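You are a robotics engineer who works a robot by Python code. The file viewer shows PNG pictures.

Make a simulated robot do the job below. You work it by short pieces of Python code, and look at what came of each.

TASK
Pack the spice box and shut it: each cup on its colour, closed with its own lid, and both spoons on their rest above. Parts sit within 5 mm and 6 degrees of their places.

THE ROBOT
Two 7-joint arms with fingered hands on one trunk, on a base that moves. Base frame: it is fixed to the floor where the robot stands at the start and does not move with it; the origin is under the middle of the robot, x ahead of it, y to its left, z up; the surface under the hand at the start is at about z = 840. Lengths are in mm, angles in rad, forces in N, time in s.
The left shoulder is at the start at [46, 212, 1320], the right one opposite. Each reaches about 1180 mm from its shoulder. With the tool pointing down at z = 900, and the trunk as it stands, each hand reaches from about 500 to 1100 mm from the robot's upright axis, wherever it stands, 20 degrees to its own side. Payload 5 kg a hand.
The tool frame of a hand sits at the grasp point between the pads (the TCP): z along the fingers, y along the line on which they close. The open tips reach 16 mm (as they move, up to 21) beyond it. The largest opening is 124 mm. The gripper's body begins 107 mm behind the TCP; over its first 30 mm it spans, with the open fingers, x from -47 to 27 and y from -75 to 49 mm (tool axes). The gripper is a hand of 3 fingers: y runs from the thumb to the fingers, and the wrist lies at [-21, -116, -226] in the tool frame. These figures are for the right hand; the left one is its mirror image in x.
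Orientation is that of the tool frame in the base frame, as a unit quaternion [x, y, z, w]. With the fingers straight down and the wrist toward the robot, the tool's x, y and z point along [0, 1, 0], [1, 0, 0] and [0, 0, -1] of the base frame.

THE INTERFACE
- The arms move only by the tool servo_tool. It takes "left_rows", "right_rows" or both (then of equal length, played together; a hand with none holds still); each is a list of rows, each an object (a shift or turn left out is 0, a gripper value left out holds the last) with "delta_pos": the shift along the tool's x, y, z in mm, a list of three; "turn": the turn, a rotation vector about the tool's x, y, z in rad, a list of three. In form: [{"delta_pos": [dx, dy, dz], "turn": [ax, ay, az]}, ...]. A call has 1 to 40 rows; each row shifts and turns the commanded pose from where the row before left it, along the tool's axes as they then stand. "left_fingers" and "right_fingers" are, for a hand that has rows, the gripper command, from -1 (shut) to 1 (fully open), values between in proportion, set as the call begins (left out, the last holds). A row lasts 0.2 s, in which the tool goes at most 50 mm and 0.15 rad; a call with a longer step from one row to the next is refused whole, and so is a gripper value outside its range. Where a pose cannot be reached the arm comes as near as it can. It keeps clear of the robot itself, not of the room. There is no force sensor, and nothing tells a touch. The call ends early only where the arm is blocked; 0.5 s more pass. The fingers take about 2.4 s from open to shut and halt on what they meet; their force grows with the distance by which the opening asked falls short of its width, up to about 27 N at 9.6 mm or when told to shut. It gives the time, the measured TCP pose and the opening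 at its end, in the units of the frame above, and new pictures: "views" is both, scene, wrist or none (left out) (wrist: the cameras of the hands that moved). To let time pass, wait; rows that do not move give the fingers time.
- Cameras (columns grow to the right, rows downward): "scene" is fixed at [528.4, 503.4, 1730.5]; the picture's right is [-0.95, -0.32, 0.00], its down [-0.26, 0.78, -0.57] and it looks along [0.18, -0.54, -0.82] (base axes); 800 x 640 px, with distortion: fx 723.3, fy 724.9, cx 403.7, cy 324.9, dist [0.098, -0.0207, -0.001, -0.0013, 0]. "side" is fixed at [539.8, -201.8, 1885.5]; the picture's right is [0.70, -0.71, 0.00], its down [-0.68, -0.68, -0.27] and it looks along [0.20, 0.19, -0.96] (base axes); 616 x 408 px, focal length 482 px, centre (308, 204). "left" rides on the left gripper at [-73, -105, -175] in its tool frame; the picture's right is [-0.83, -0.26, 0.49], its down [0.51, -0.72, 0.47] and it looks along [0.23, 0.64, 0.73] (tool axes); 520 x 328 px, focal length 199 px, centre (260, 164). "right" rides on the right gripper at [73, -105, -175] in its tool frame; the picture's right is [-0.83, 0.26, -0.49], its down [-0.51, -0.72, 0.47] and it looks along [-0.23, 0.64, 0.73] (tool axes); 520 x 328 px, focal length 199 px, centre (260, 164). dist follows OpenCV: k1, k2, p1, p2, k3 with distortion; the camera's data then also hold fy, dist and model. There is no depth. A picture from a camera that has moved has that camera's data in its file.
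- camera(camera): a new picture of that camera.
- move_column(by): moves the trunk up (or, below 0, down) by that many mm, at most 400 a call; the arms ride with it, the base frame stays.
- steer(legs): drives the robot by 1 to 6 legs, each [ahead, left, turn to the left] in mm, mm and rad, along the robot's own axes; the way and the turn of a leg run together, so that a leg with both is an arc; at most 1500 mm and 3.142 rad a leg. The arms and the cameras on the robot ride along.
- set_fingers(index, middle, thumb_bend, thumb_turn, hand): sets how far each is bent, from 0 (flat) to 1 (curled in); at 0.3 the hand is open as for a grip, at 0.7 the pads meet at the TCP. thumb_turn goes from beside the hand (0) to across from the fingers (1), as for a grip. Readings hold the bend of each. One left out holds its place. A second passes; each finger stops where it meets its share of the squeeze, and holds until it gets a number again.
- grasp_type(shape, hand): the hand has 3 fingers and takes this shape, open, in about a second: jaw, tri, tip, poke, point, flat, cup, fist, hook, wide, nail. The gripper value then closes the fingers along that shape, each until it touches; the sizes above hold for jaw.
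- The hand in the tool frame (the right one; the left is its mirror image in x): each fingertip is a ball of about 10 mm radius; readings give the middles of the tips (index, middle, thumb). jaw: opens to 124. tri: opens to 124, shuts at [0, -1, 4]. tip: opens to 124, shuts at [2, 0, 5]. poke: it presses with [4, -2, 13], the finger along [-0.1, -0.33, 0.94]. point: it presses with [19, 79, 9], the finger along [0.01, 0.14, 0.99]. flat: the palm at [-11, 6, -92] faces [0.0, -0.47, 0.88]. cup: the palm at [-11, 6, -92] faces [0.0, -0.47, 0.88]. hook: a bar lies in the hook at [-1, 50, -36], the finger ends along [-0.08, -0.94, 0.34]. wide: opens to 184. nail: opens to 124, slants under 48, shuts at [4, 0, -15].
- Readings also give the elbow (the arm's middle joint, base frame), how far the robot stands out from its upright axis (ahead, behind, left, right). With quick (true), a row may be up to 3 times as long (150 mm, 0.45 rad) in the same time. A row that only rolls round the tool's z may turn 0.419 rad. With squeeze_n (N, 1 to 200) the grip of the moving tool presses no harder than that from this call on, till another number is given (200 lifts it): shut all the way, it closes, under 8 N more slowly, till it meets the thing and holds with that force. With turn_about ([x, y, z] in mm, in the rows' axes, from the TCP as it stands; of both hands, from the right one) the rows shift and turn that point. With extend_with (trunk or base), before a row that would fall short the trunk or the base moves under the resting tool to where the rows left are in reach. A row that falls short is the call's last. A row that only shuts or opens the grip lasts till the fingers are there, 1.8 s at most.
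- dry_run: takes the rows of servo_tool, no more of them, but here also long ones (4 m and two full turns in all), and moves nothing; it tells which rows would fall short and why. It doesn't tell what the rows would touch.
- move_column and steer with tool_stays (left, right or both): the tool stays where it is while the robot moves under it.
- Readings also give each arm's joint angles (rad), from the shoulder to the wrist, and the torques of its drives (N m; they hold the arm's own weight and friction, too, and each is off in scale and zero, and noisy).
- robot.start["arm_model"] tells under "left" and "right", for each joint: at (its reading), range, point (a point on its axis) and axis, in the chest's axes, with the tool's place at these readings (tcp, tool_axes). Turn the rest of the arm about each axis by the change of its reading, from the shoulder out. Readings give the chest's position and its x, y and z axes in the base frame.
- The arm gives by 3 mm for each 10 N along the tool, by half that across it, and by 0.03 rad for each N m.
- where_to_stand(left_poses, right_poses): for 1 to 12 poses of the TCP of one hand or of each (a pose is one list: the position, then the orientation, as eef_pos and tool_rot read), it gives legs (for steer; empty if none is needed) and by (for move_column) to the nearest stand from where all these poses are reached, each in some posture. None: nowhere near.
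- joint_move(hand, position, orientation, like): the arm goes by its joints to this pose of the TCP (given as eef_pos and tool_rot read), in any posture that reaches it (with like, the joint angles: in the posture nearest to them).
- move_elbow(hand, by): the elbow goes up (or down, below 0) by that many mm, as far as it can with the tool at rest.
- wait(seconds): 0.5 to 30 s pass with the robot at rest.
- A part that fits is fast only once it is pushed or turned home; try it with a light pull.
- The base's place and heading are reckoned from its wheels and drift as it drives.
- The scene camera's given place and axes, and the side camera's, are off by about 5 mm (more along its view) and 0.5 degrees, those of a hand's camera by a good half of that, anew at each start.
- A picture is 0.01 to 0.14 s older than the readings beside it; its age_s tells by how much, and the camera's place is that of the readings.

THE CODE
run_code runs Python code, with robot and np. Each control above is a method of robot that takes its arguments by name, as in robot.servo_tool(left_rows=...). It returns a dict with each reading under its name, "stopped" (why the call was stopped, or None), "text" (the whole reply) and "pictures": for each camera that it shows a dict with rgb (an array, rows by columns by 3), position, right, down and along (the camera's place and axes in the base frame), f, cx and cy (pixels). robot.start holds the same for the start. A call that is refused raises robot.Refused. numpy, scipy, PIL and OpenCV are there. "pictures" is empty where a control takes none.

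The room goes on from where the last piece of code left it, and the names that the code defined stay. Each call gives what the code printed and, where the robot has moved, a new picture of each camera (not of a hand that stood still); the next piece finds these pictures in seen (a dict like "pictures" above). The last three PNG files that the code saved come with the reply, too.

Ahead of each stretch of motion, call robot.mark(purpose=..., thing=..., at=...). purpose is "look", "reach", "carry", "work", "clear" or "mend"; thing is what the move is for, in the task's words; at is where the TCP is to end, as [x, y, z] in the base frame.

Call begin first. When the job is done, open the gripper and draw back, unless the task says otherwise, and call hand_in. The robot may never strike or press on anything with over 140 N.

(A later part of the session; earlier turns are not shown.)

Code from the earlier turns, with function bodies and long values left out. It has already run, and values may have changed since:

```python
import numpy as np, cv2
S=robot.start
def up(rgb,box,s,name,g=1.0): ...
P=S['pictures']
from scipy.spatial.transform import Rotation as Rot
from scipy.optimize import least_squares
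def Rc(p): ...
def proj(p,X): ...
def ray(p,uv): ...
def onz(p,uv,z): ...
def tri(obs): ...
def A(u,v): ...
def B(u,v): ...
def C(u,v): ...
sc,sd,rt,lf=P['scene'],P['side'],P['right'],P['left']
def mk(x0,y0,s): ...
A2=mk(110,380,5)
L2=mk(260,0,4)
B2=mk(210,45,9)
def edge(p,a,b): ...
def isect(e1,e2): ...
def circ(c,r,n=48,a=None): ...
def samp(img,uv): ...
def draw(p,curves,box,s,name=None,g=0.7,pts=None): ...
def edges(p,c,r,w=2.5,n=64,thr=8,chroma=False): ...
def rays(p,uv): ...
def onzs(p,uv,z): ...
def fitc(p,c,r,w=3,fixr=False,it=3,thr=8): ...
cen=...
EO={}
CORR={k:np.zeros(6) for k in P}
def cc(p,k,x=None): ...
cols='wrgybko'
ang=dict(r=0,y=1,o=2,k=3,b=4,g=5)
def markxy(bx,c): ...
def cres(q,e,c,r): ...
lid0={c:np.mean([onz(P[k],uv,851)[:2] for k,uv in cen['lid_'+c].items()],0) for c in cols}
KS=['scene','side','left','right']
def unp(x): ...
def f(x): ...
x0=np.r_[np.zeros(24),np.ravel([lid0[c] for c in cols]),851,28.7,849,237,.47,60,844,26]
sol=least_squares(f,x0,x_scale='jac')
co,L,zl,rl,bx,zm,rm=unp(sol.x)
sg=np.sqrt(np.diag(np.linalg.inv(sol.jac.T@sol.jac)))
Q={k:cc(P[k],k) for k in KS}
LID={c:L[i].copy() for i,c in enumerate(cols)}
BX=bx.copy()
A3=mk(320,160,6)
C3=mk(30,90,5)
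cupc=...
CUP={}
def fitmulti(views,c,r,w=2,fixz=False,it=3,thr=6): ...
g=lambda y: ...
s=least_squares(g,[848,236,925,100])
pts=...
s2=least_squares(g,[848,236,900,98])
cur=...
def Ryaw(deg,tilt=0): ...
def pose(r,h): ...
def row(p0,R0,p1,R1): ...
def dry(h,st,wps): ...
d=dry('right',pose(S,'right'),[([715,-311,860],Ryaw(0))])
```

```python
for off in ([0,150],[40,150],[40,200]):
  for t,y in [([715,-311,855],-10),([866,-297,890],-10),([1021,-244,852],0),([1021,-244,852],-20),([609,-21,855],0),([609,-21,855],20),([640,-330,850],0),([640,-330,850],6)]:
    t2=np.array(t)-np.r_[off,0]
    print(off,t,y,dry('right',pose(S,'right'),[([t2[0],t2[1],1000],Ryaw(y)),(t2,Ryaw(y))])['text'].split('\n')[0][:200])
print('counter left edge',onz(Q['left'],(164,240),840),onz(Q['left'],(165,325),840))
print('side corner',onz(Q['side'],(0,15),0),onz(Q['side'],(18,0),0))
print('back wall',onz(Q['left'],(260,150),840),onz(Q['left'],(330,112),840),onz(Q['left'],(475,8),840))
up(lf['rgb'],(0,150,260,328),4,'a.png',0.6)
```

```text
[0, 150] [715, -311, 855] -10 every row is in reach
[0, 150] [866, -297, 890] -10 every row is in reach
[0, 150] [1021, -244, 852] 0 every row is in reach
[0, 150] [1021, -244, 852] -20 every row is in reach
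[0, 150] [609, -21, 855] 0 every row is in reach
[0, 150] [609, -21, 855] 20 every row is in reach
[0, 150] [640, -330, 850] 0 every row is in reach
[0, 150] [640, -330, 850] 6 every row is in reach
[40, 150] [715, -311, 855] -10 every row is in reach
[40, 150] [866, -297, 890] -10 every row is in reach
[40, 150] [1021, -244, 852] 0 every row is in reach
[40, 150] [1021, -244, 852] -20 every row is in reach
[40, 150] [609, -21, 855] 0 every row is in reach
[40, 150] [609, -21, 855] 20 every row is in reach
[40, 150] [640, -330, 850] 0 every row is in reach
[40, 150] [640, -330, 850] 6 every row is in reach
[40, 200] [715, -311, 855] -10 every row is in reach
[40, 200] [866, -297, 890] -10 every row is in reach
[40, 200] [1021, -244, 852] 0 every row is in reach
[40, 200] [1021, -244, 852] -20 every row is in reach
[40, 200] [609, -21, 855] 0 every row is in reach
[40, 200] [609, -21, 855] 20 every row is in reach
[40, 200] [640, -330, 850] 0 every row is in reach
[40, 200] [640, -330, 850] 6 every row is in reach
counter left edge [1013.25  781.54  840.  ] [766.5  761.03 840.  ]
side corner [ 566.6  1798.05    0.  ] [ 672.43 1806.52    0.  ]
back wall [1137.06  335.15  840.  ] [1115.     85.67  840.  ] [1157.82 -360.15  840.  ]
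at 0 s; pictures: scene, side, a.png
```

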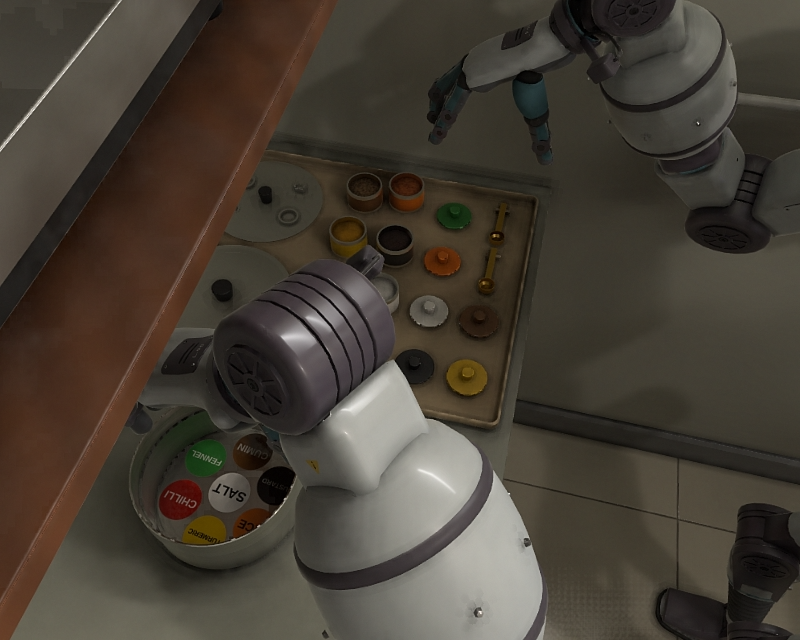

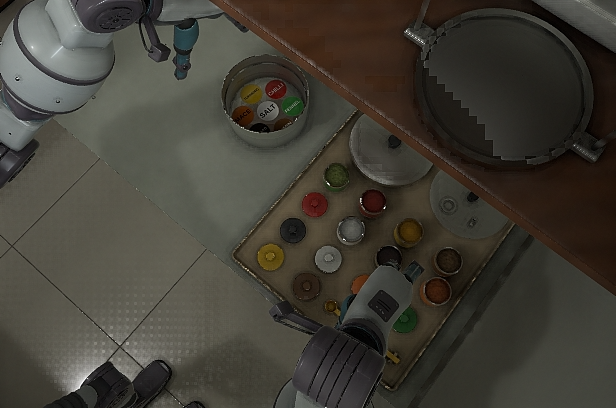

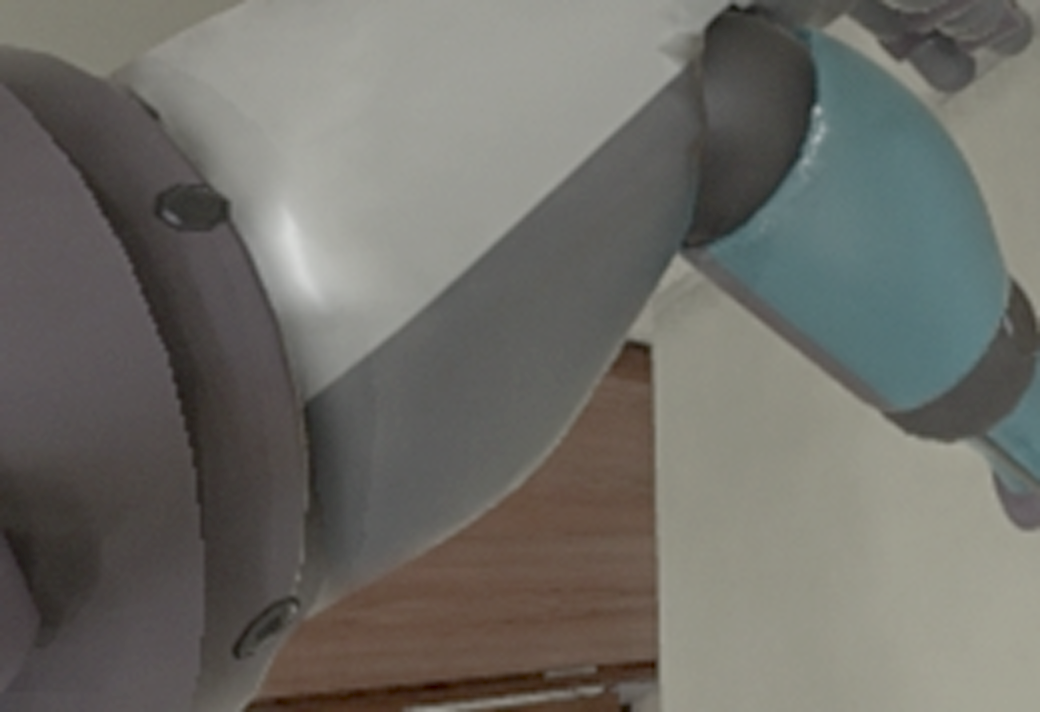

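```python
from scipy.spatial.transform import Slerp
from scipy.interpolate import PchipInterpolator
LAST=S; CMD={h:pose(S,h) for h in('left','right')}; VIEWS=[]
def mkrows(st,wps,step=40,astep=0.12,ease=True,blend=0,nmin=1):
    # wps: list of (pos,R); polyline with rounded corners, eased speed
    Ps=[np.array(st[0],float)]+[np.array(w[0],float) for w in wps]; Rs=[st[1]]+[w[1] for w in wps]
    sl=Slerp(np.arange(len(Rs)),Rot.from_matrix(np.array(Rs)))
    t=np.linspace(0,len(Ps)-1,200*(len(Ps)-1)+1)
    X=np.stack([np.interp(t,np.arange(len(Ps)),np.array(Ps)[:,k]) for k in range(3)],1)
    if blend:
        for i in range(1,len(Ps)-1):
            la,lb=np.linalg.norm(Ps[i]-Ps[i-1]),np.linalg.norm(Ps[i+1]-Ps[i])
            if min(la,lb)<1: continue
            a,b=min(blend/la,.5),min(blend/lb,.5)
            A_=Ps[i]+(Ps[i-1]-Ps[i])*a;B_=Ps[i]+(Ps[i+1]-Ps[i])*b
            m=(t>=i-a)&(t<=i+b);u=np.interp(t[m],[i-a,i,i+b],[0,.5,1])[:,None]
            X[m]=(1-u)**2*A_+2*u*(1-u)*Ps[i]+u*u*B_
    RR=sl(t)
    d=np.maximum(np.linalg.norm(np.diff(X,axis=0),axis=1)/step,(RR[:-1].inv()*RR[1:]).magnitude()/astep)+1e-9
    s=np.r_[0,np.cumsum(d)];T=s[-1]
    if ease and T>1.5:
        n=int(np.ceil(T+1));w=np.ones(n);w[0]=w[-1]=.5
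        if T>4: n+=1;w=np.ones(n);w[0]=.45;w[-1]=.25;w[-2]=.65;w[1]=.85
    else: n=max(int(np.ceil(T)),nmin);w=np.ones(n)
    u=np.cumsum(w)/w.sum()*T;tt=np.clip(np.interp(u,s,t),0,t[-1])
    out=[(np.array([np.interp(v,t,X[:,k]) for k in range(3)]),sl(v).as_matrix()) for v in tt]
    rows=[];p,R=st
    for q,R1 in out: rows.append(row(p,R,q,R1));p,R=q,R1
    return rows,out
def rep(r,h):
    p,R=pose(r,h);cp,cR=CMD[h]
    print(h,'t',r['time'],'pos',p,'err',p-cp,'rot err deg',np.degrees(Rot.from_matrix(R@cR.T).as_rotvec()),'w',r[h+'_width'],'stopped',r['stopped'])
    print('  tips',r[h+'_fingertips'],'elbow',r[h+'_elbow'],'q',r[h+'_joint angles'],'tau',r[h+'_joint torques'])
def go(h,wps,fingers=None,hold=0,views=None,**kw):
    global LAST
    ex={k:kw.pop(k) for k in('squeeze_n','extend_with') if k in kw}
    rows,out=mkrows(CMD[h],wps,**kw) if wps else ([],[CMD[h]])
    rows+=[dict(delta_pos=[0,0,0])]*hold
    a={h+'_rows':rows}
    if wps:
        d=robot.dry_run(**a)
        if not d['text'].startswith('every row') and 'extend_with' not in ex: print('NOT MOVED',d['text']);return None
    if fingers is not None: a[h+'_fingers']=float(fingers)
    if views: a['views']=views
    r=robot.servo_tool(**a,**ex);LAST=r;CMD[h]=out[-1];rep(r,h)
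    if r['stopped']: print(r['text'])
    return r
robot.mark(purpose='clear',thing='left hand out of the way of the spice box',at=[700,450,1040])
r=go('left',[([700,450,1040],Ryaw(0))])
if r and not r['stopped']:
    robot.mark(purpose='reach',thing='white lid',at=[655,-78,1088])
    r=robot.steer(legs=[[0,150,0]]);LAST=r;print(r['text'])
```

```text
left t 2.1 pos [ 698.6  450.9 1039.7] err [-1.4  0.9 -0.3] rot err deg [-0.16  0.    0.08] w 123.6 stopped None
  tips [[-8.7, 71.0, 3.7], [15.9, 71.6, 5.6], [0.5, -72.3, 3.2]] elbow [221.9, 545.8, 1023.9] q [0.747, 0.771, -0.002, 1.887, 0.747, -1.576, 0.218] tau [18.47, 16.8, 17.58, 7.29, -0.72, 1.16, -0.33]
time: 4.5
left_eef_pos: [700.5, 598.5, 1039.8]
left_tool_rot: [0.707, 0.707, 0.0, 0.0]
left_width: 123.6
left_shape: jaw
left_bend: [0.3, 0.3, 0.3, 0.97]
left_fingertips: [[-8.7, 71.0, 3.7], [15.9, 71.6, 5.6], [0.5, -72.3, 3.2]]
left_joint angles: [0.749, 0.771, -0.002, 1.887, 0.747, -1.578, 0.22]
left_joint torques: [18.47, 16.65, 16.72, 6.55, -0.75, 1.3, -0.28]
left_elbow: [221.0, 691.8, 1021.8]
right_eef_pos: [656.1, -81.6, 1089.1]
right_tool_rot: [0.707, 0.707, 0.0, 0.0]
right_width: 123.8
right_shape: jaw
right_bend: [0.3, 0.3, 0.3, 0.97]
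right_fingertips: [[8.7, 70.8, 3.8], [-15.5, 72.1, 5.1], [0.1, -72.0, 1.9]]
right_joint angles: [0.871, 0.347, -0.127, 2.169, 0.363, -1.995, 0.325]
right_joint torques: [28.75, 7.72, 4.05, 8.0, -0.36, 1.25, 0.28]
right_elbow: [311.3, -224.7, 954.0]
trunk travel left (down, up): [-506.0, 58.0]
robot x, y, heading: [-1.7, 146.9, -0.004]
stands out: [794.0, 260.0, 635.0, 449.0]
chest position: [27.8, 147.4, 1326.6]
chest axes: [[0.9476, -0.0015, -0.3195], [0.0014, 1.0, -0.0005], [0.3195, 0.0, 0.9476]]
at 5 s; pictures: scene, right, left, side
```

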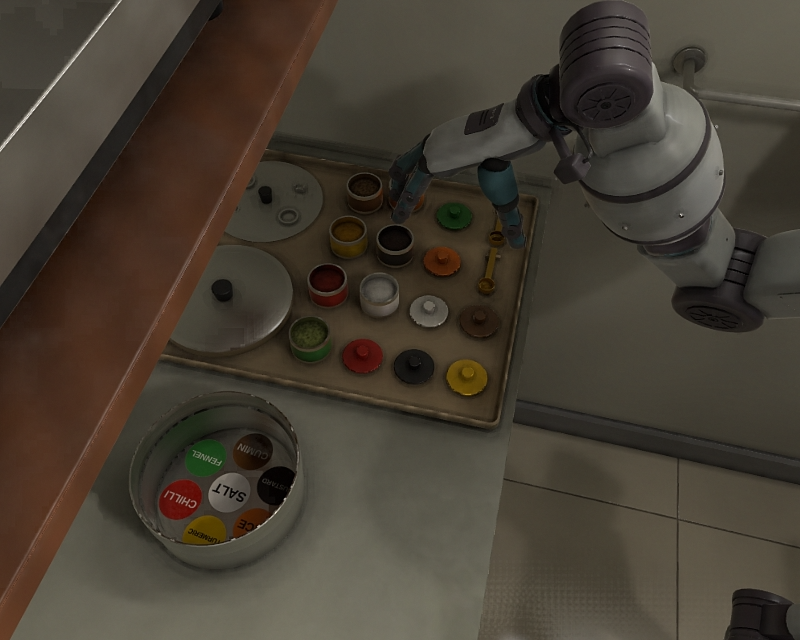

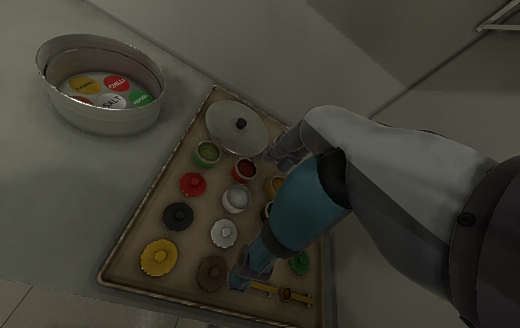

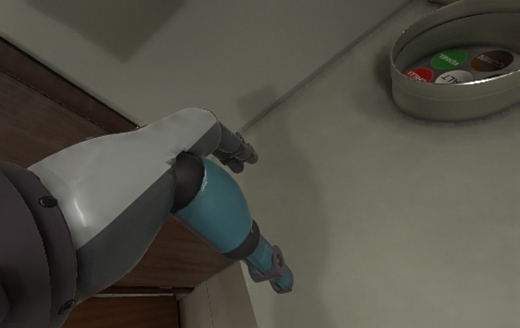

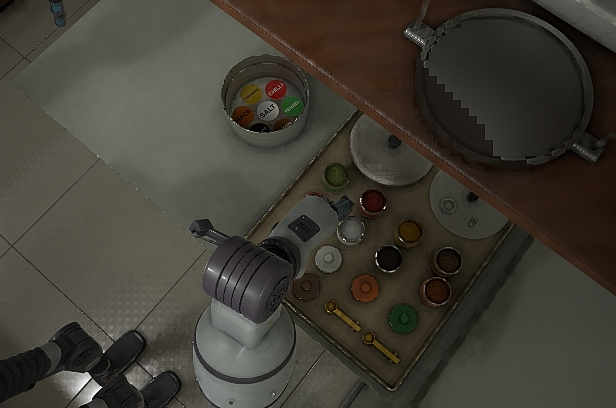

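```python
V1=dict(seen);R1_=LAST
d=ray(Q['scene'],(690,60));t=(-475-Q['scene']['position'][1])/d[1];print('rail mount',Q['scene']['position']+t*d)
CMD={h:pose(LAST,h) for h in('left','right')}
def gv(w): return float(np.clip(w/62-1,-1,1))
robot.mark(purpose='reach',thing='white lid',at=[694.5,-113.5,863])
r=robot.grasp_type(shape='tri',hand='right');print(r['right_fingertips'],r['right_width'],r['right_bend'])
r=go('right',[([694.5,-113.5,960],Ryaw(0)),([694.5,-113.5,900],Ryaw(0))],fingers=gv(38),blend=40,step=30)
print(r['right_bend'])
```

```text
rail mount [ 435.94 -475.   1088.67]
[[12.3, 71.0, 3.2], [-12.0, 72.4, 5.1], [0.1, -72.0, 1.9]] 122.4 [0.31, 0.3, 0.3, 0.97]
right t 7.7 pos [ 692.6 -113.5  899.3] err [-1.9  0.  -0.7] rot err deg [0.   0.16 0.  ] w 37.5 stopped None
  tips [[12.4, 28.0, 5.3], [-13.6, 27.9, 4.7], [0.3, -30.6, 4.1]] elbow [207.4, -234.1, 899.2] q [0.611, 0.368, -0.122, 1.972, 0.297, -1.553, 0.248] tau [25.2, 10.35, 5.1, 14.53, -0.08, 1.4, 0.14]
[0.58, 0.58, 0.58, 1.0]
at 8 s; pictures: scene, right, side
```

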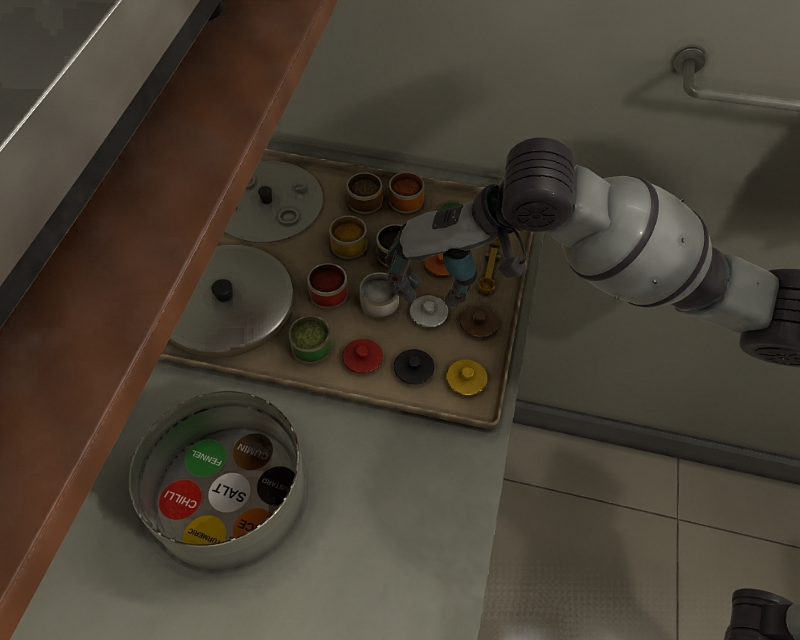

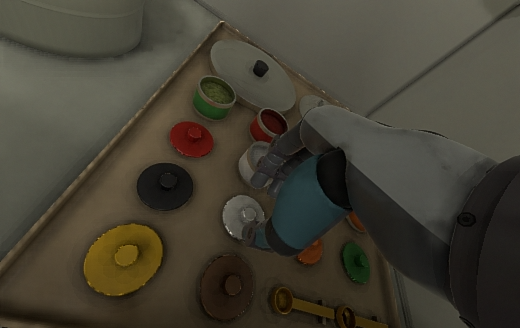

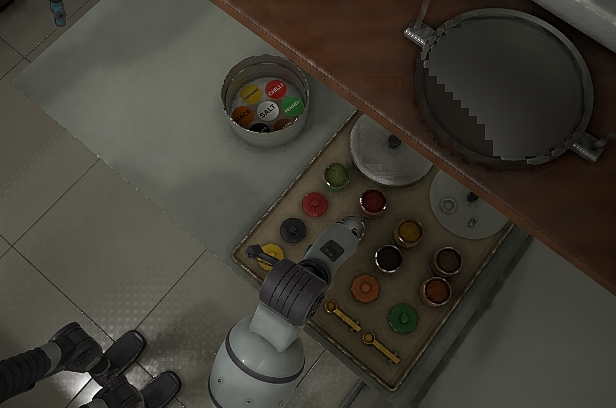

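```python
V2=dict(seen);R2_=LAST
def tips(r,h='right'):
    p,R=pose(r,h);return p+np.array(r[h+'_fingertips'])@R.T
def ball(q,c,rad=10,n=40):
    d=c-q['position'];d/=np.linalg.norm(d);a=np.cross(d,[0,0,1.]);a/=np.linalg.norm(a);b=np.cross(d,a)
    t=np.linspace(0,2*np.pi,n,endpoint=False)[:,None];return c+rad*(np.cos(t)*a+np.sin(t)*b)
q=cc(V2['right'],'right');qs=cc(V2['scene'],'scene')
cur=[circ([*LID[c],848],28.9,80) for c in cols]+[circ([*LID[c],862],8.3,30) for c in cols]+[circ([*CUP[c][:2],878],28.5,80) for c in cols]
draw(q,cur+[ball(q,t) for t in tips(LAST)],(70,60,400,328),4,'a.png')
draw(qs,[ball(qs,t) for t in tips(LAST)],(360,180,540,340),7,'b.png',g=.55)
print(V2['right']['position'],V2['right']['right'],V2['right']['age_s'],LAST['right_tool_rot'])
```

```text
[ 587.7  -42.  1075.4] [ 0.26 -0.83  0.49] 0.037 [0.707, 0.707, -0.001, -0.001]
at 8 s; pictures: a.png, b.png
```

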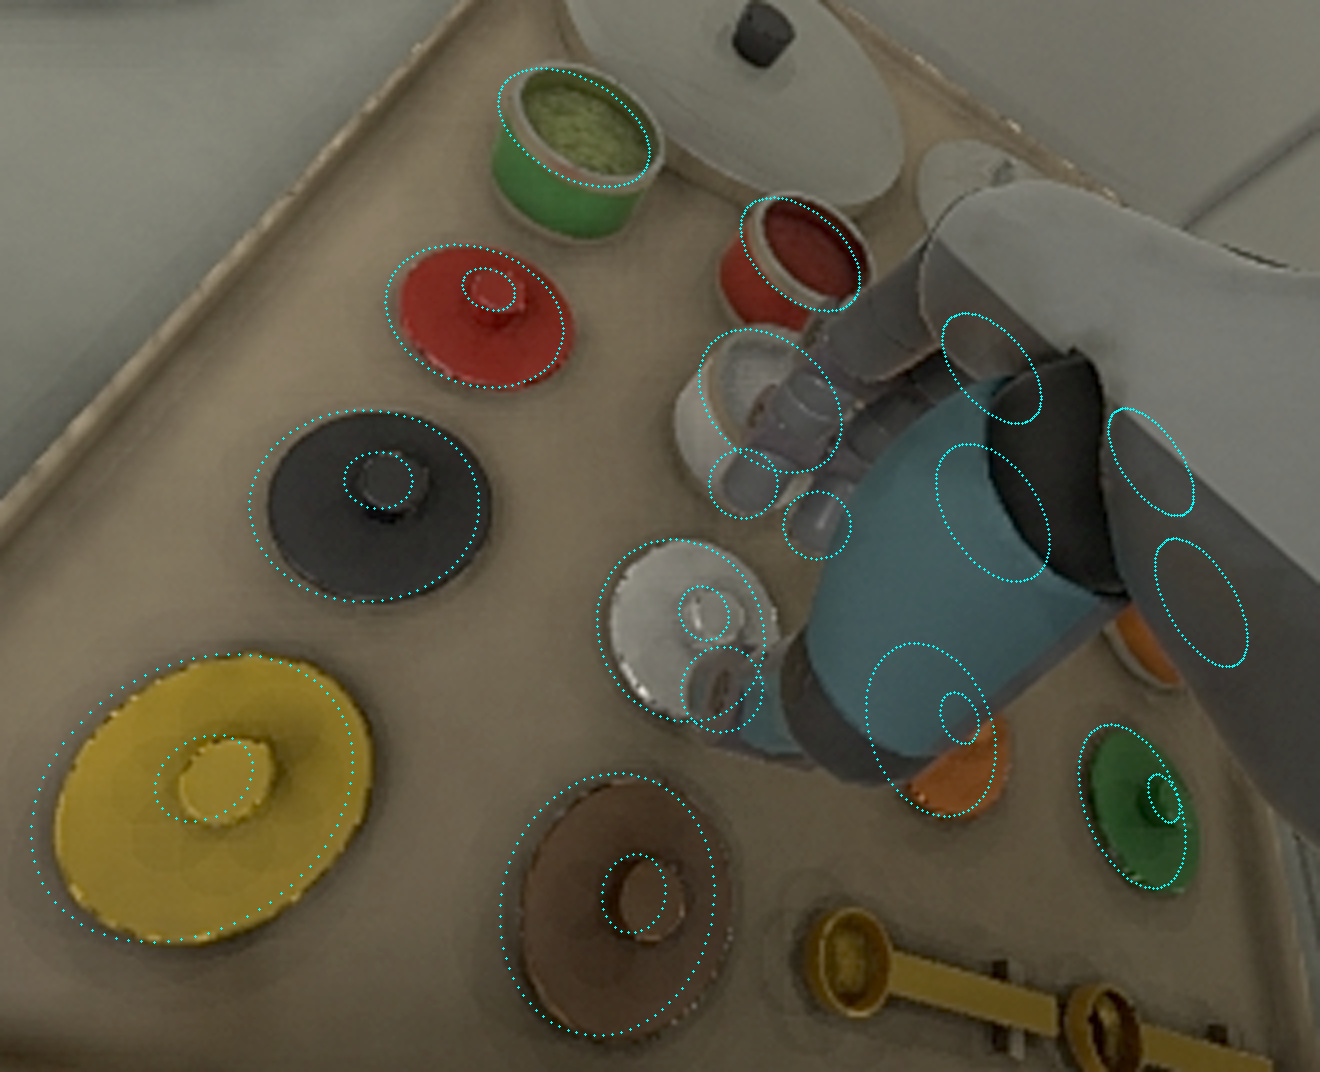

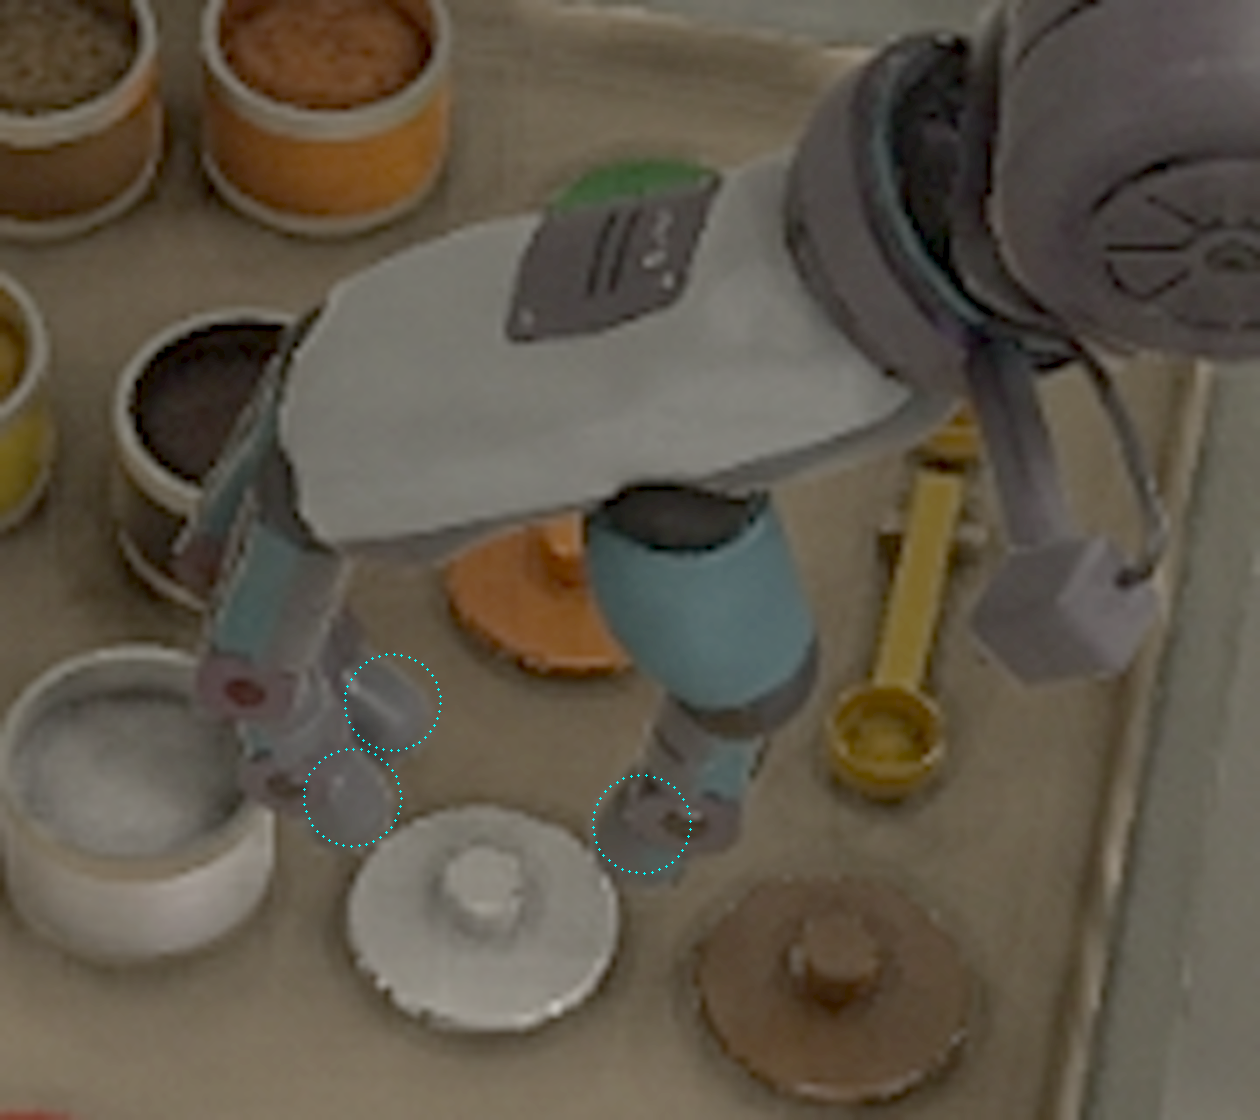

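```python
def H(p): return np.array([p['right'],p['down'],p['along']])
OBS=[]  # (viewname, key, edges)
VW={'scene':('scene',V1['scene']),'side':('side',V1['side']),'r0':('right',P['right']),'r1':('right',V1['right']),'r2':('right',V2['right']),'l0':('left',P['left'])}
def addobs(vn,keys,shift=(0,0),w=2.5):
    k,p=VW[vn];q=cc(p,k)
    for n in keys:
        c=n[-1]
        c0,r0=(np.r_[LID[c]+shift,zl],rl) if n[0]=='l' else (np.r_[markxy(BX,c)+shift,zm],rm)
        c1,r1,e,m=fitc(q,c0,r0,w=w,fixr=True)
        print(vn,n,(c1-c0)[:2]+shift,len(e),round(m,2));OBS.append((vn,n,e))
addobs('scene',['lid_'+c for c in 'wrgyko']+['mk_'+c for c in 'wrgybk'],w=1.5)
addobs('side',['lid_'+c for c in 'wgyko']+['mk_'+c for c in 'wrgyo'],w=1.5)
addobs('r1',['lid_'+c for c in 'wryk']+['mk_r','mk_y'],shift=np.array([-1,-3.]),w=2)
addobs('r2',['lid_'+c for c in 'wrygkb'],shift=np.array([-1,-3.]),w=3)
for (n,k),e in EO.items():
    if k in('left','right'): OBS.append((k[0]+'0',n,e))
def vcam(vn,co,odo,pv):
    k,p=VW[vn];q=cc(p,k,co[k]+pv.get(vn,0))
    if vn in('r0','l0'):
        Rz=Rot.from_euler('z',odo[2]).as_matrix();q['position']=Rz@q['position']+np.r_[odo[:2],0]
        for a in('right','down','along'): q[a]=Rz@q[a]
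    return q
def BA():
    hv=[v for v in VW if v not in('scene','side')]
    def f(x):
        co,L,zl,rl,bx,zm,rm=unp(x);odo=x[46:49];pv={v:x[49+6*i:55+6*i] for i,v in enumerate(hv)}
        QQ={v:vcam(v,co,odo,pv) for v in VW};r=[]
        for vn,n,e in OBS:
            c=n[-1]
            v=cres(QQ[vn],e,np.r_[L[cols.index(c)],zl],rl) if n[0]=='l' else cres(QQ[vn],e,np.r_[markxy(bx,c),zm],rm)
            r.append(np.arcsinh(v/.3)/3)
        for k in KS:
            s=1 if k in('scene','side') else .55
            r+= [co[k][:3]/(np.array([4,4,5])*s),co[k][3:]/(np.radians(.35)*s)]
        for v in hv: r+=[pv[v][:3]/.5,pv[v][3:]/.002]
        r.append([(zm-843)/3]);r.append(odo/[3,3,.004])
        return np.concatenate(r)
    x0=np.r_[np.ravel([CORR[k] for k in KS]),np.ravel([LID[c] for c in cols]),zl,rl,BX,zm,rm,np.zeros(3+6*len(hv))]
    s=least_squares(f,x0,x_scale='jac',max_nfev=30)
    print('cost',s.cost,'odo',s.x[46:49]*[1,1,57.3],'pv',s.x[49:].reshape(-1,6)*[1,1,1,57.3,57.3,57.3])
    print('sig',np.sqrt(np.diag(np.linalg.inv(s.jac.T@s.jac)))[24:46])
    return s
sol=BA();co,L,zl,rl,bx,zm,rm=unp(sol.x)
for k in KS: print(k,co[k][:3],np.degrees(co[k][3:])); CORR[k]=co[k].copy()
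print(L,zl,rl,bx,zm,rm)
LID={c:L[i].copy() for i,c in enumerate(cols)};BX=bx.copy()
qs=cc(V2['scene'],'scene');p_,R_=pose(R2_,'right');A4=mk(360,180,7)
for n,uv,x in [('idx PIP',(243,690),21),('idx DIP',(283,783),21),('idx MCP',(290,500),21),('th IP',(682,822),10),('th MP',(745,700),12),('th back',(815,660),0),('PIP back',(200,680),18)]:
    d=R_.T@ray(qs,A4(*uv));o=R_.T@(qs['position']-p_);print(n,o+d*(x-o[0])/d[0])
q=cc(V2['right'],'right')
cur=[circ([*LID[c],zl],rl,80) for c in cols]+[circ([*LID[c],zl+14],8.3,30) for c in cols]
draw(q,cur+[ball(q,t) for t in tips(LAST)],(70,60,400,328),4,'a.png')
```

```text
scene lid_w [-0.09  0.11] 63 0.22
scene lid_r [-0.07  0.28] 61 0.3
scene lid_g [-1.62 -0.64] 46 0.6
scene lid_y [-0.07 -0.  ] 64 0.3
scene lid_k [0.25 0.81] 61 0.3
scene lid_o [0.51 0.14] 61 0.34
scene mk_w [0.09 0.  ] 64 0.17
scene mk_r [-0.08  0.11] 64 0.11
scene mk_g [ 0.38 -0.38] 60 0.25
scene mk_y [ 0.06 -0.42] 39 0.09
scene mk_b [-0.22  0.13] 64 0.12
scene mk_k [0.22 0.05] 47 0.16
side lid_w [-0.03 -0.04] 62 0.33
side lid_g [-0.29  0.94] 30 1.09
side lid_y [ 1.35 -4.99] 16 1.36
side lid_k [-2.55 -4.32] 15 1.28
side lid_o [0.08 0.2 ] 51 0.74
side mk_w [ 0.13 -0.02] 60 0.15
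side mk_r [-0.1   0.49] 51 0.56
side mk_g [ 0.67 -1.12] 33 1.0
side mk_y [-0.04  0.26] 49 0.33
side mk_o [0.47 0.1 ] 49 0.32
r1 lid_w [ 1.42 -3.35] 63 0.44
r1 lid_r [ 1.26 -2.45] 61 0.37
r1 lid_y [ 1.  -2.8] 64 0.36
r1 lid_k [ 1.7  -2.56] 64 0.24
r1 mk_r [ 2.48 -2.55] 47 0.65
r1 mk_y [ 2.2  -3.32] 55 0.3
r2 lid_w [ 1.99 -4.08] 55 0.49
r2 lid_r [ 2.08 -3.45] 64 0.25
r2 lid_y [ 1.15 -3.75] 63 0.14
r2 lid_g [ 0.8  -8.11] 49 0.51
r2 lid_k [ 1.67 -3.45] 64 0.28
r2 lid_b [ 0.55 -5.28] 56 0.55
cost 112.4601093081023 odo [ 0.82 -1.8  -0.11] pv [[ 0.12 -0.09 -0.1  -0.04 -0.03 -0.02]
 [ 0.21  0.1   0.    0.02 -0.04  0.01]
 [-0.37 -0.02  0.08  0.03  0.12 -0.08]
 [ 0.   -0.02 -0.04  0.    0.02 -0.01]]
sig [1.92 1.82 1.93 1.77 2.12 2.23 1.84 1.73 1.9  1.84 1.87 1.74 2.   1.97 1.88 0.1  2.07 1.85 0.   0.23 1.97 0.11]
scene [-0.15 -0.02  5.8 ] [ 0.04 -0.19  0.39]
side [ 0.52 -0.99 -0.41] [ 0.17 -0.18  0.2 ]
left [ 0.02 -0.42 -1.22] [ 0.01  0.05 -0.03]
right [-0.84 -0.26 -0.75] [ 0.04  0.14 -0.26]
[[ 694.56 -115.31]
 [ 760.46   -8.79]
 [ 713.54 -313.58]
 [ 609.29  -23.38]
 [ 619.89 -122.41]
 [ 685.06  -16.08]
 [ 704.28 -214.29]] 848.8080991811458 28.850917729121957 [848.34 233.71   0.47  60.13] 842.8902851920445 25.78360665646155
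idx PIP [ 21.    47.77 -35.12]
idx DIP [21.   39.36 -8.39]
idx MCP [ 21.    37.92 -96.4 ]
th IP [ 10.   -41.35 -16.33]
th MP [ 12.   -51.46 -61.96]
th back [  0.   -61.83 -64.23]
PIP back [ 18.    57.99 -30.57]
at 8 s; pictures: a.png
```

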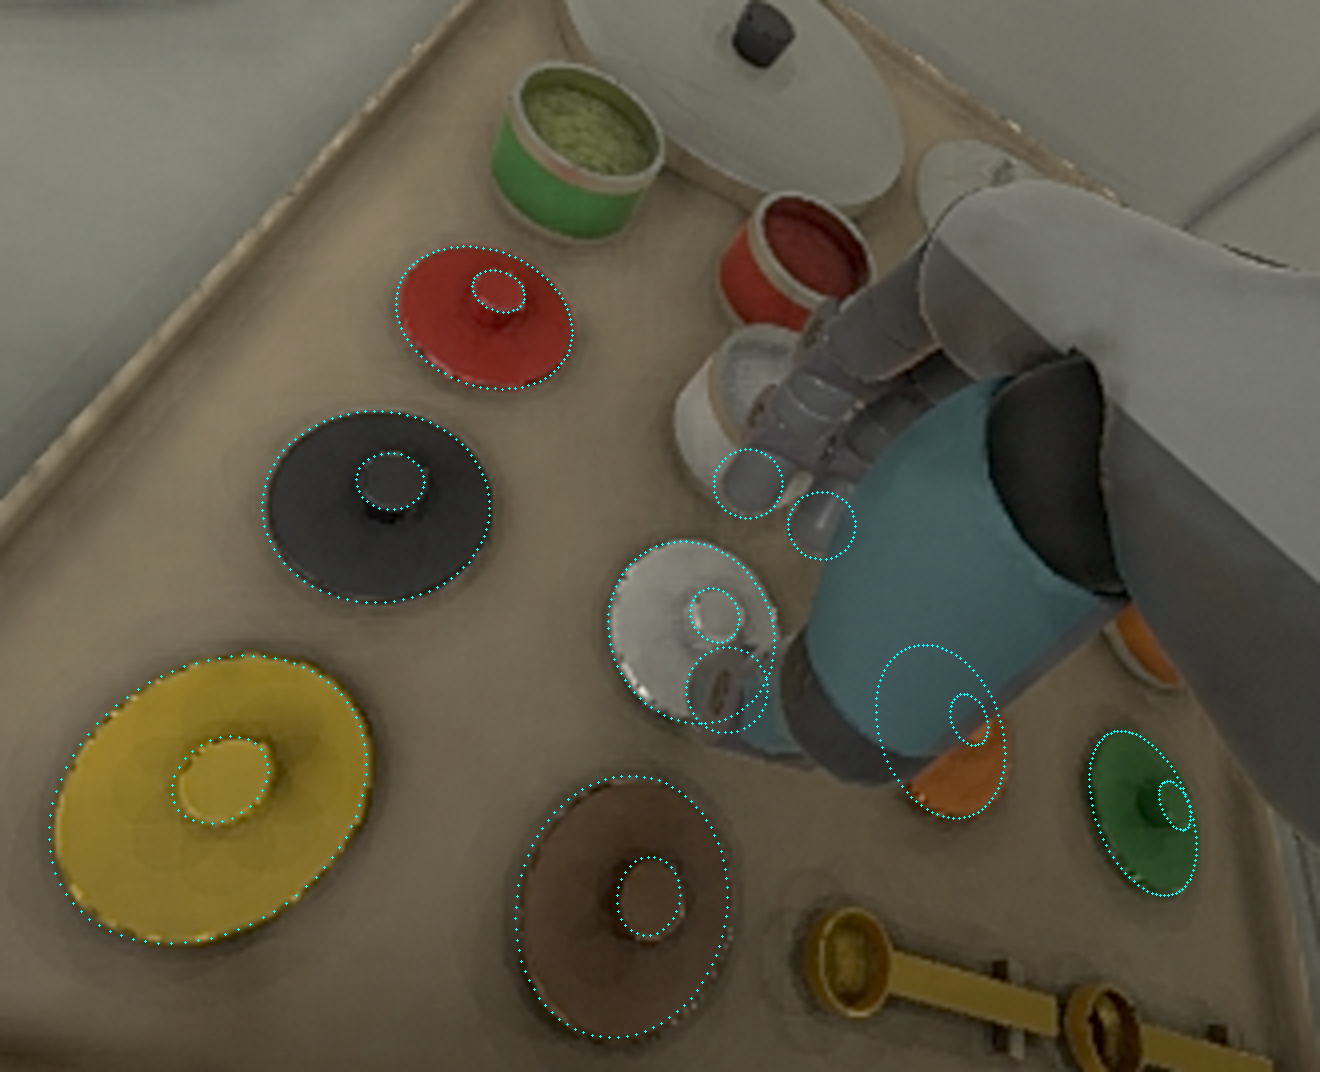

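```python
MV=[(S,P['right']),(R1_,V1['right']),(R2_,V2['right'])]
def mount(show=False):
    ts=[];Rs=[]
    for r,p in MV:
        a,R=pose(r,'right');ts.append(R.T@(p['position']-a));Rs.append((H(p)@R))
    Rm=Rot.from_matrix(np.array(Rs))
    if show: print(np.array(ts),np.degrees((Rm*Rm.mean().inv()).as_rotvec()))
    return np.mean(ts,0),Rm.mean().as_matrix()
MT,MR=mount(True);print(MT,MR)
def toolpose(p):
    R=H(p).T@MR;U,_,Vt=np.linalg.svd(R);R=U@Vt
    return p['position']-R@MT,R
print(toolpose(V2['right'])[0],pose(R2_,'right')[0])
q=cc(V2['right'],'right')
c1,r1,e,m=fitc(q,[*LID['w'],zl],rl,w=2);print(c1,r1,m)
for c,y in dict(w=[0,20],r=[-75,-60,129],y=[-15],o=[45],k=[-51,105],b=[9],g=[69]).items():
    for yy in y:
        xy=markxy(BX,c)
        print(c,yy,dry('right',CMD['right'],[([770,-108,1000],Ryaw(0)),([*xy,1000],Ryaw(yy)),([*xy,895],Ryaw(yy))])['text'].split('\n')[0][:250])
```

```text
[[  72.6 -104.7 -174.6]
 [  73.  -105.  -174.3]
 [  71.5 -105.4 -175.8]] [[-0.01  0.11  0.05]
 [ 0.08 -0.03 -0.04]
 [-0.07 -0.08 -0.01]]
[  72.37 -105.03 -174.9 ] [[-0.83  0.26 -0.49]
 [-0.51 -0.72  0.47]
 [-0.23  0.64  0.73]]
[ 692.53 -114.49  900.43] [ 692.6 -113.5  899.3]
[ 695.3  -116.24  848.81] 29.114800289727224 0.18850678819906364
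w 0 every row is in reach
w 20 every row is in reach
r -75 right hand would fall short: row 3 (row 3: joint 2 at its end (1 is at the shoulder); short by 52.0 mm and 0.0 rad; the last pose is in reach with the trunk moved by -50.0 mm; with extend_with the robot looks for a place from which the rows are in re
r -60 every row is in reach
r 129 right hand would fall short: row 2, 3 (row 2: the arm is stretched; short by 54.0 mm and 0.314 rad; the last pose is in reach with the trunk moved by -250.0 mm; with extend_with the robot looks for a place from which the rows are in reach)
y -15 every row is in reach
o 45 every row is in reach
k -51 every row is in reach
k 105 every row is in reach
b 9 every row is in reach
g 69 every row is in reach
at 8 s; pictures: scene, side
```

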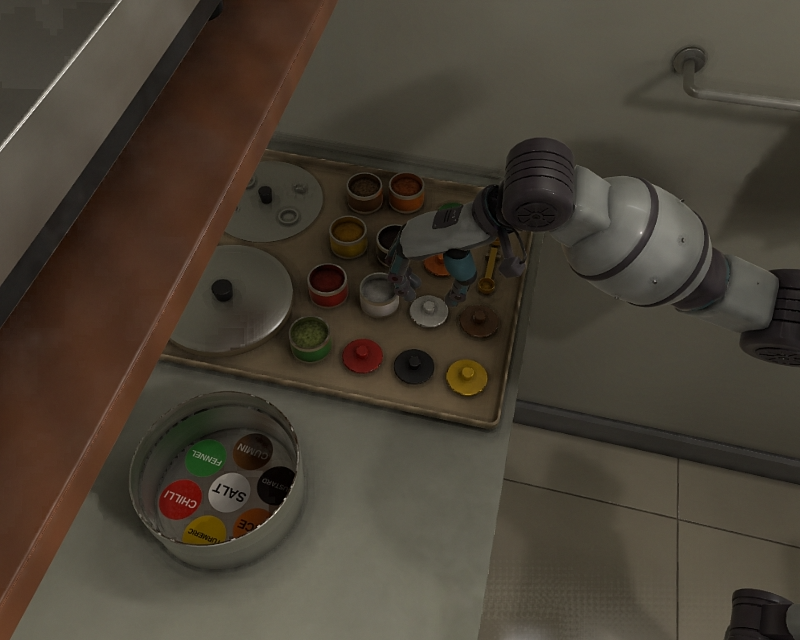

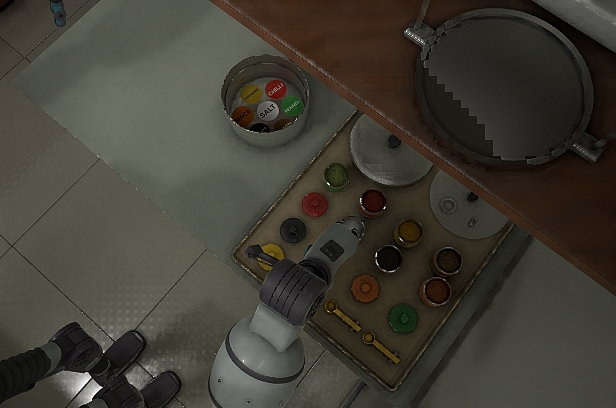

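```python
def rel(d,h='right'): return (CMD[h][0]+np.array(d,float),CMD[h][1])
r=go('right',[rel([1.4,-1.7,-12]),rel([1.4,-1.7,-35.5])],fingers=gv(22),step=12)
if r and not r['stopped']:
    r=go('right',[],fingers=-1,hold=1,squeeze_n=20,views='both')
    print(r['right_bend'])
    V3=dict(r['pictures']);R3_=r
    q=cc(V3['right'],'right');print(toolpose(V3['right'])[0])
    draw(q,[ball(q,t) for t in tips(r)]+[circ([695.3,-116.2,zl],rl,80)],(190,130,350,270),8,'a.png')
    qs=cc(V3['scene'],'scene');draw(qs,[ball(qs,t) for t in tips(r)],(360,220,500,350),8,'b.png',g=.55)
```

```text
right t 9.0 pos [ 694.  -115.4  867.4] err [-1.9 -0.2  2.9] rot err deg [ 0.16  0.   -0.  ] w 22.6 stopped None
  tips [[11.6, 19.3, 3.9], [-11.8, 19.2, 4.2], [0.2, -16.2, 2.9]] elbow [192.6, -230.6, 893.2] q [0.578, 0.363, -0.127, 1.93, 0.283, -1.48, 0.241] tau [19.0, 9.42, 3.53, 10.49, -0.02, 0.34, -0.02]
right t 9.7 pos [ 694.9 -114.8  867.2] err [-1.   0.4  2.7] rot err deg [ 0.08 -0.24 -0.32] w 15.8 stopped None
  tips [[12.4, 15.1, 4.9], [-11.7, 12.7, 4.5], [0.2, -20.8, 2.3]] elbow [192.6, -230.6, 893.2] q [0.578, 0.363, -0.126, 1.932, 0.281, -1.48, 0.241] tau [17.11, 8.99, 2.76, 9.76, 0.32, -0.42, -0.03]
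[0.66, 0.68, 0.63, 1.0]
[ 694.69 -115.43  868.99]
at 10 s; pictures: scene, right, side, a.png, b.png
```

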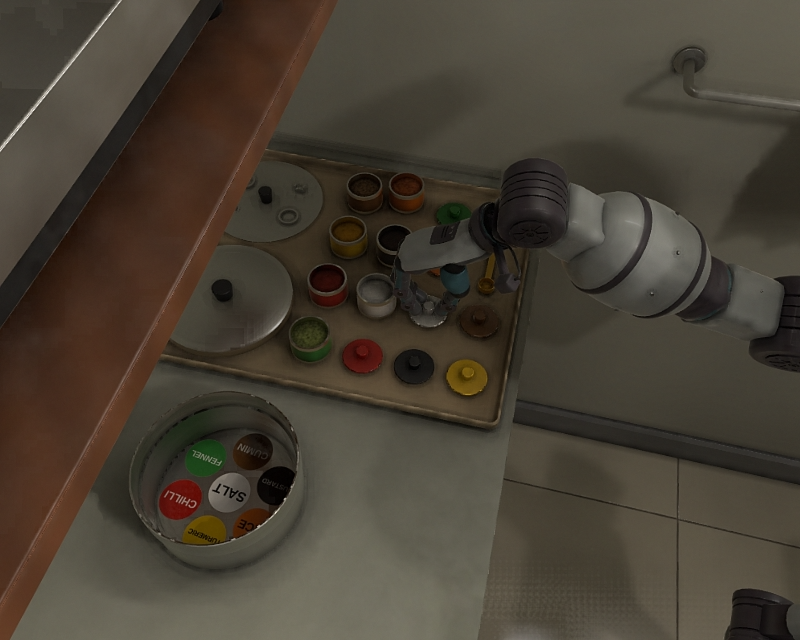

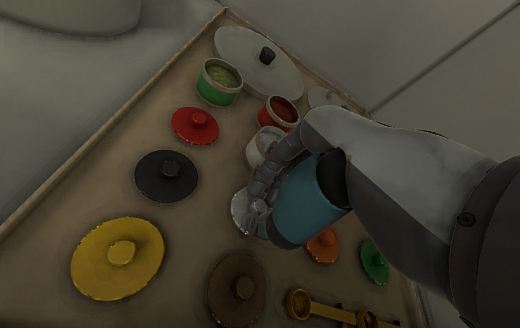

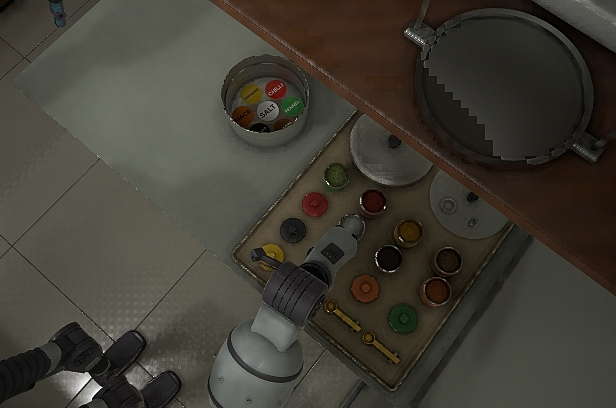

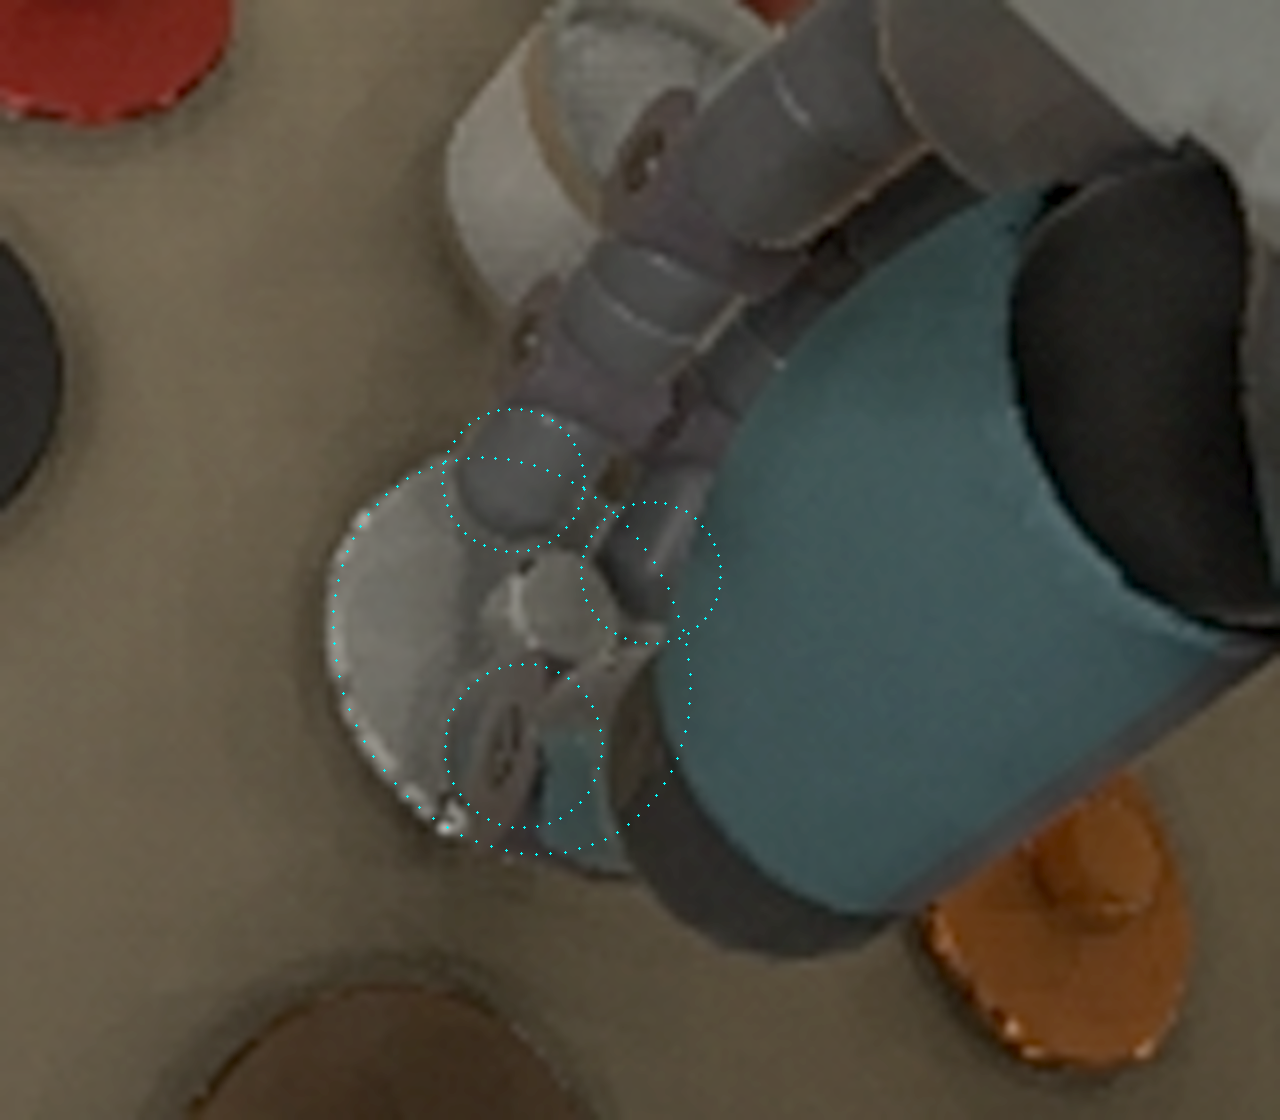

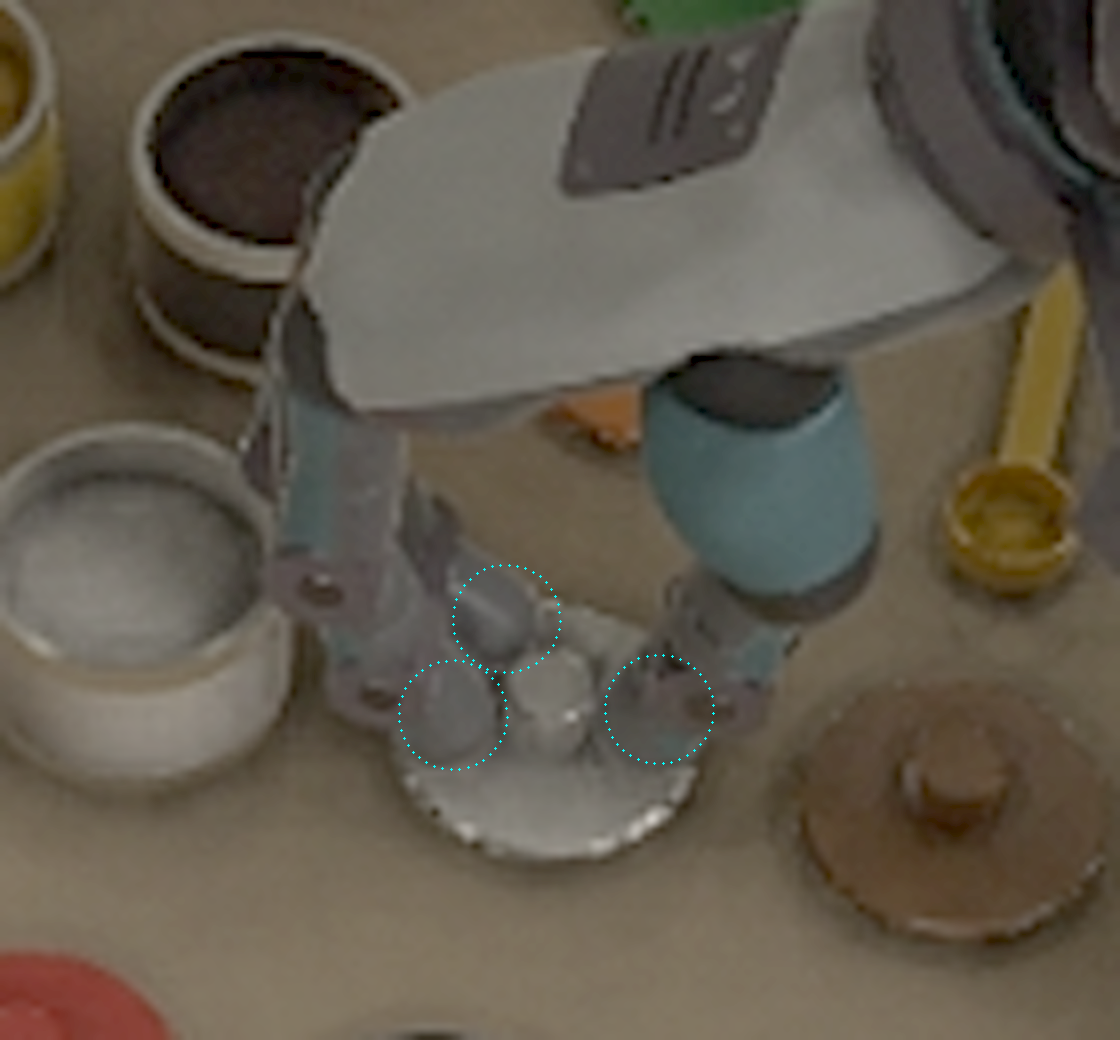

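```python
r=robot.camera(camera='right');print(r['text'])
q=cc(r['pictures']['right'],'right')
draw(q,[],(215,170,305,250),14,'a.png',g=.6)
qs=cc(seen['scene'],'scene');draw(qs,[],(385,270,475,340),14,'b.png',g=.55)
print(fitc(qs,[773,-108,878],28.5,w=3,fixr=True)[0],fitc(cc(V2['scene'],'scene'),[770.5,-108,878],28.5,w=3,fixr=True)[0])
```

```text
taken
[ 776.54 -108.8   878.  ] [ 770.23 -106.15  878.  ]
at 10 s; pictures: a.png, b.png
```

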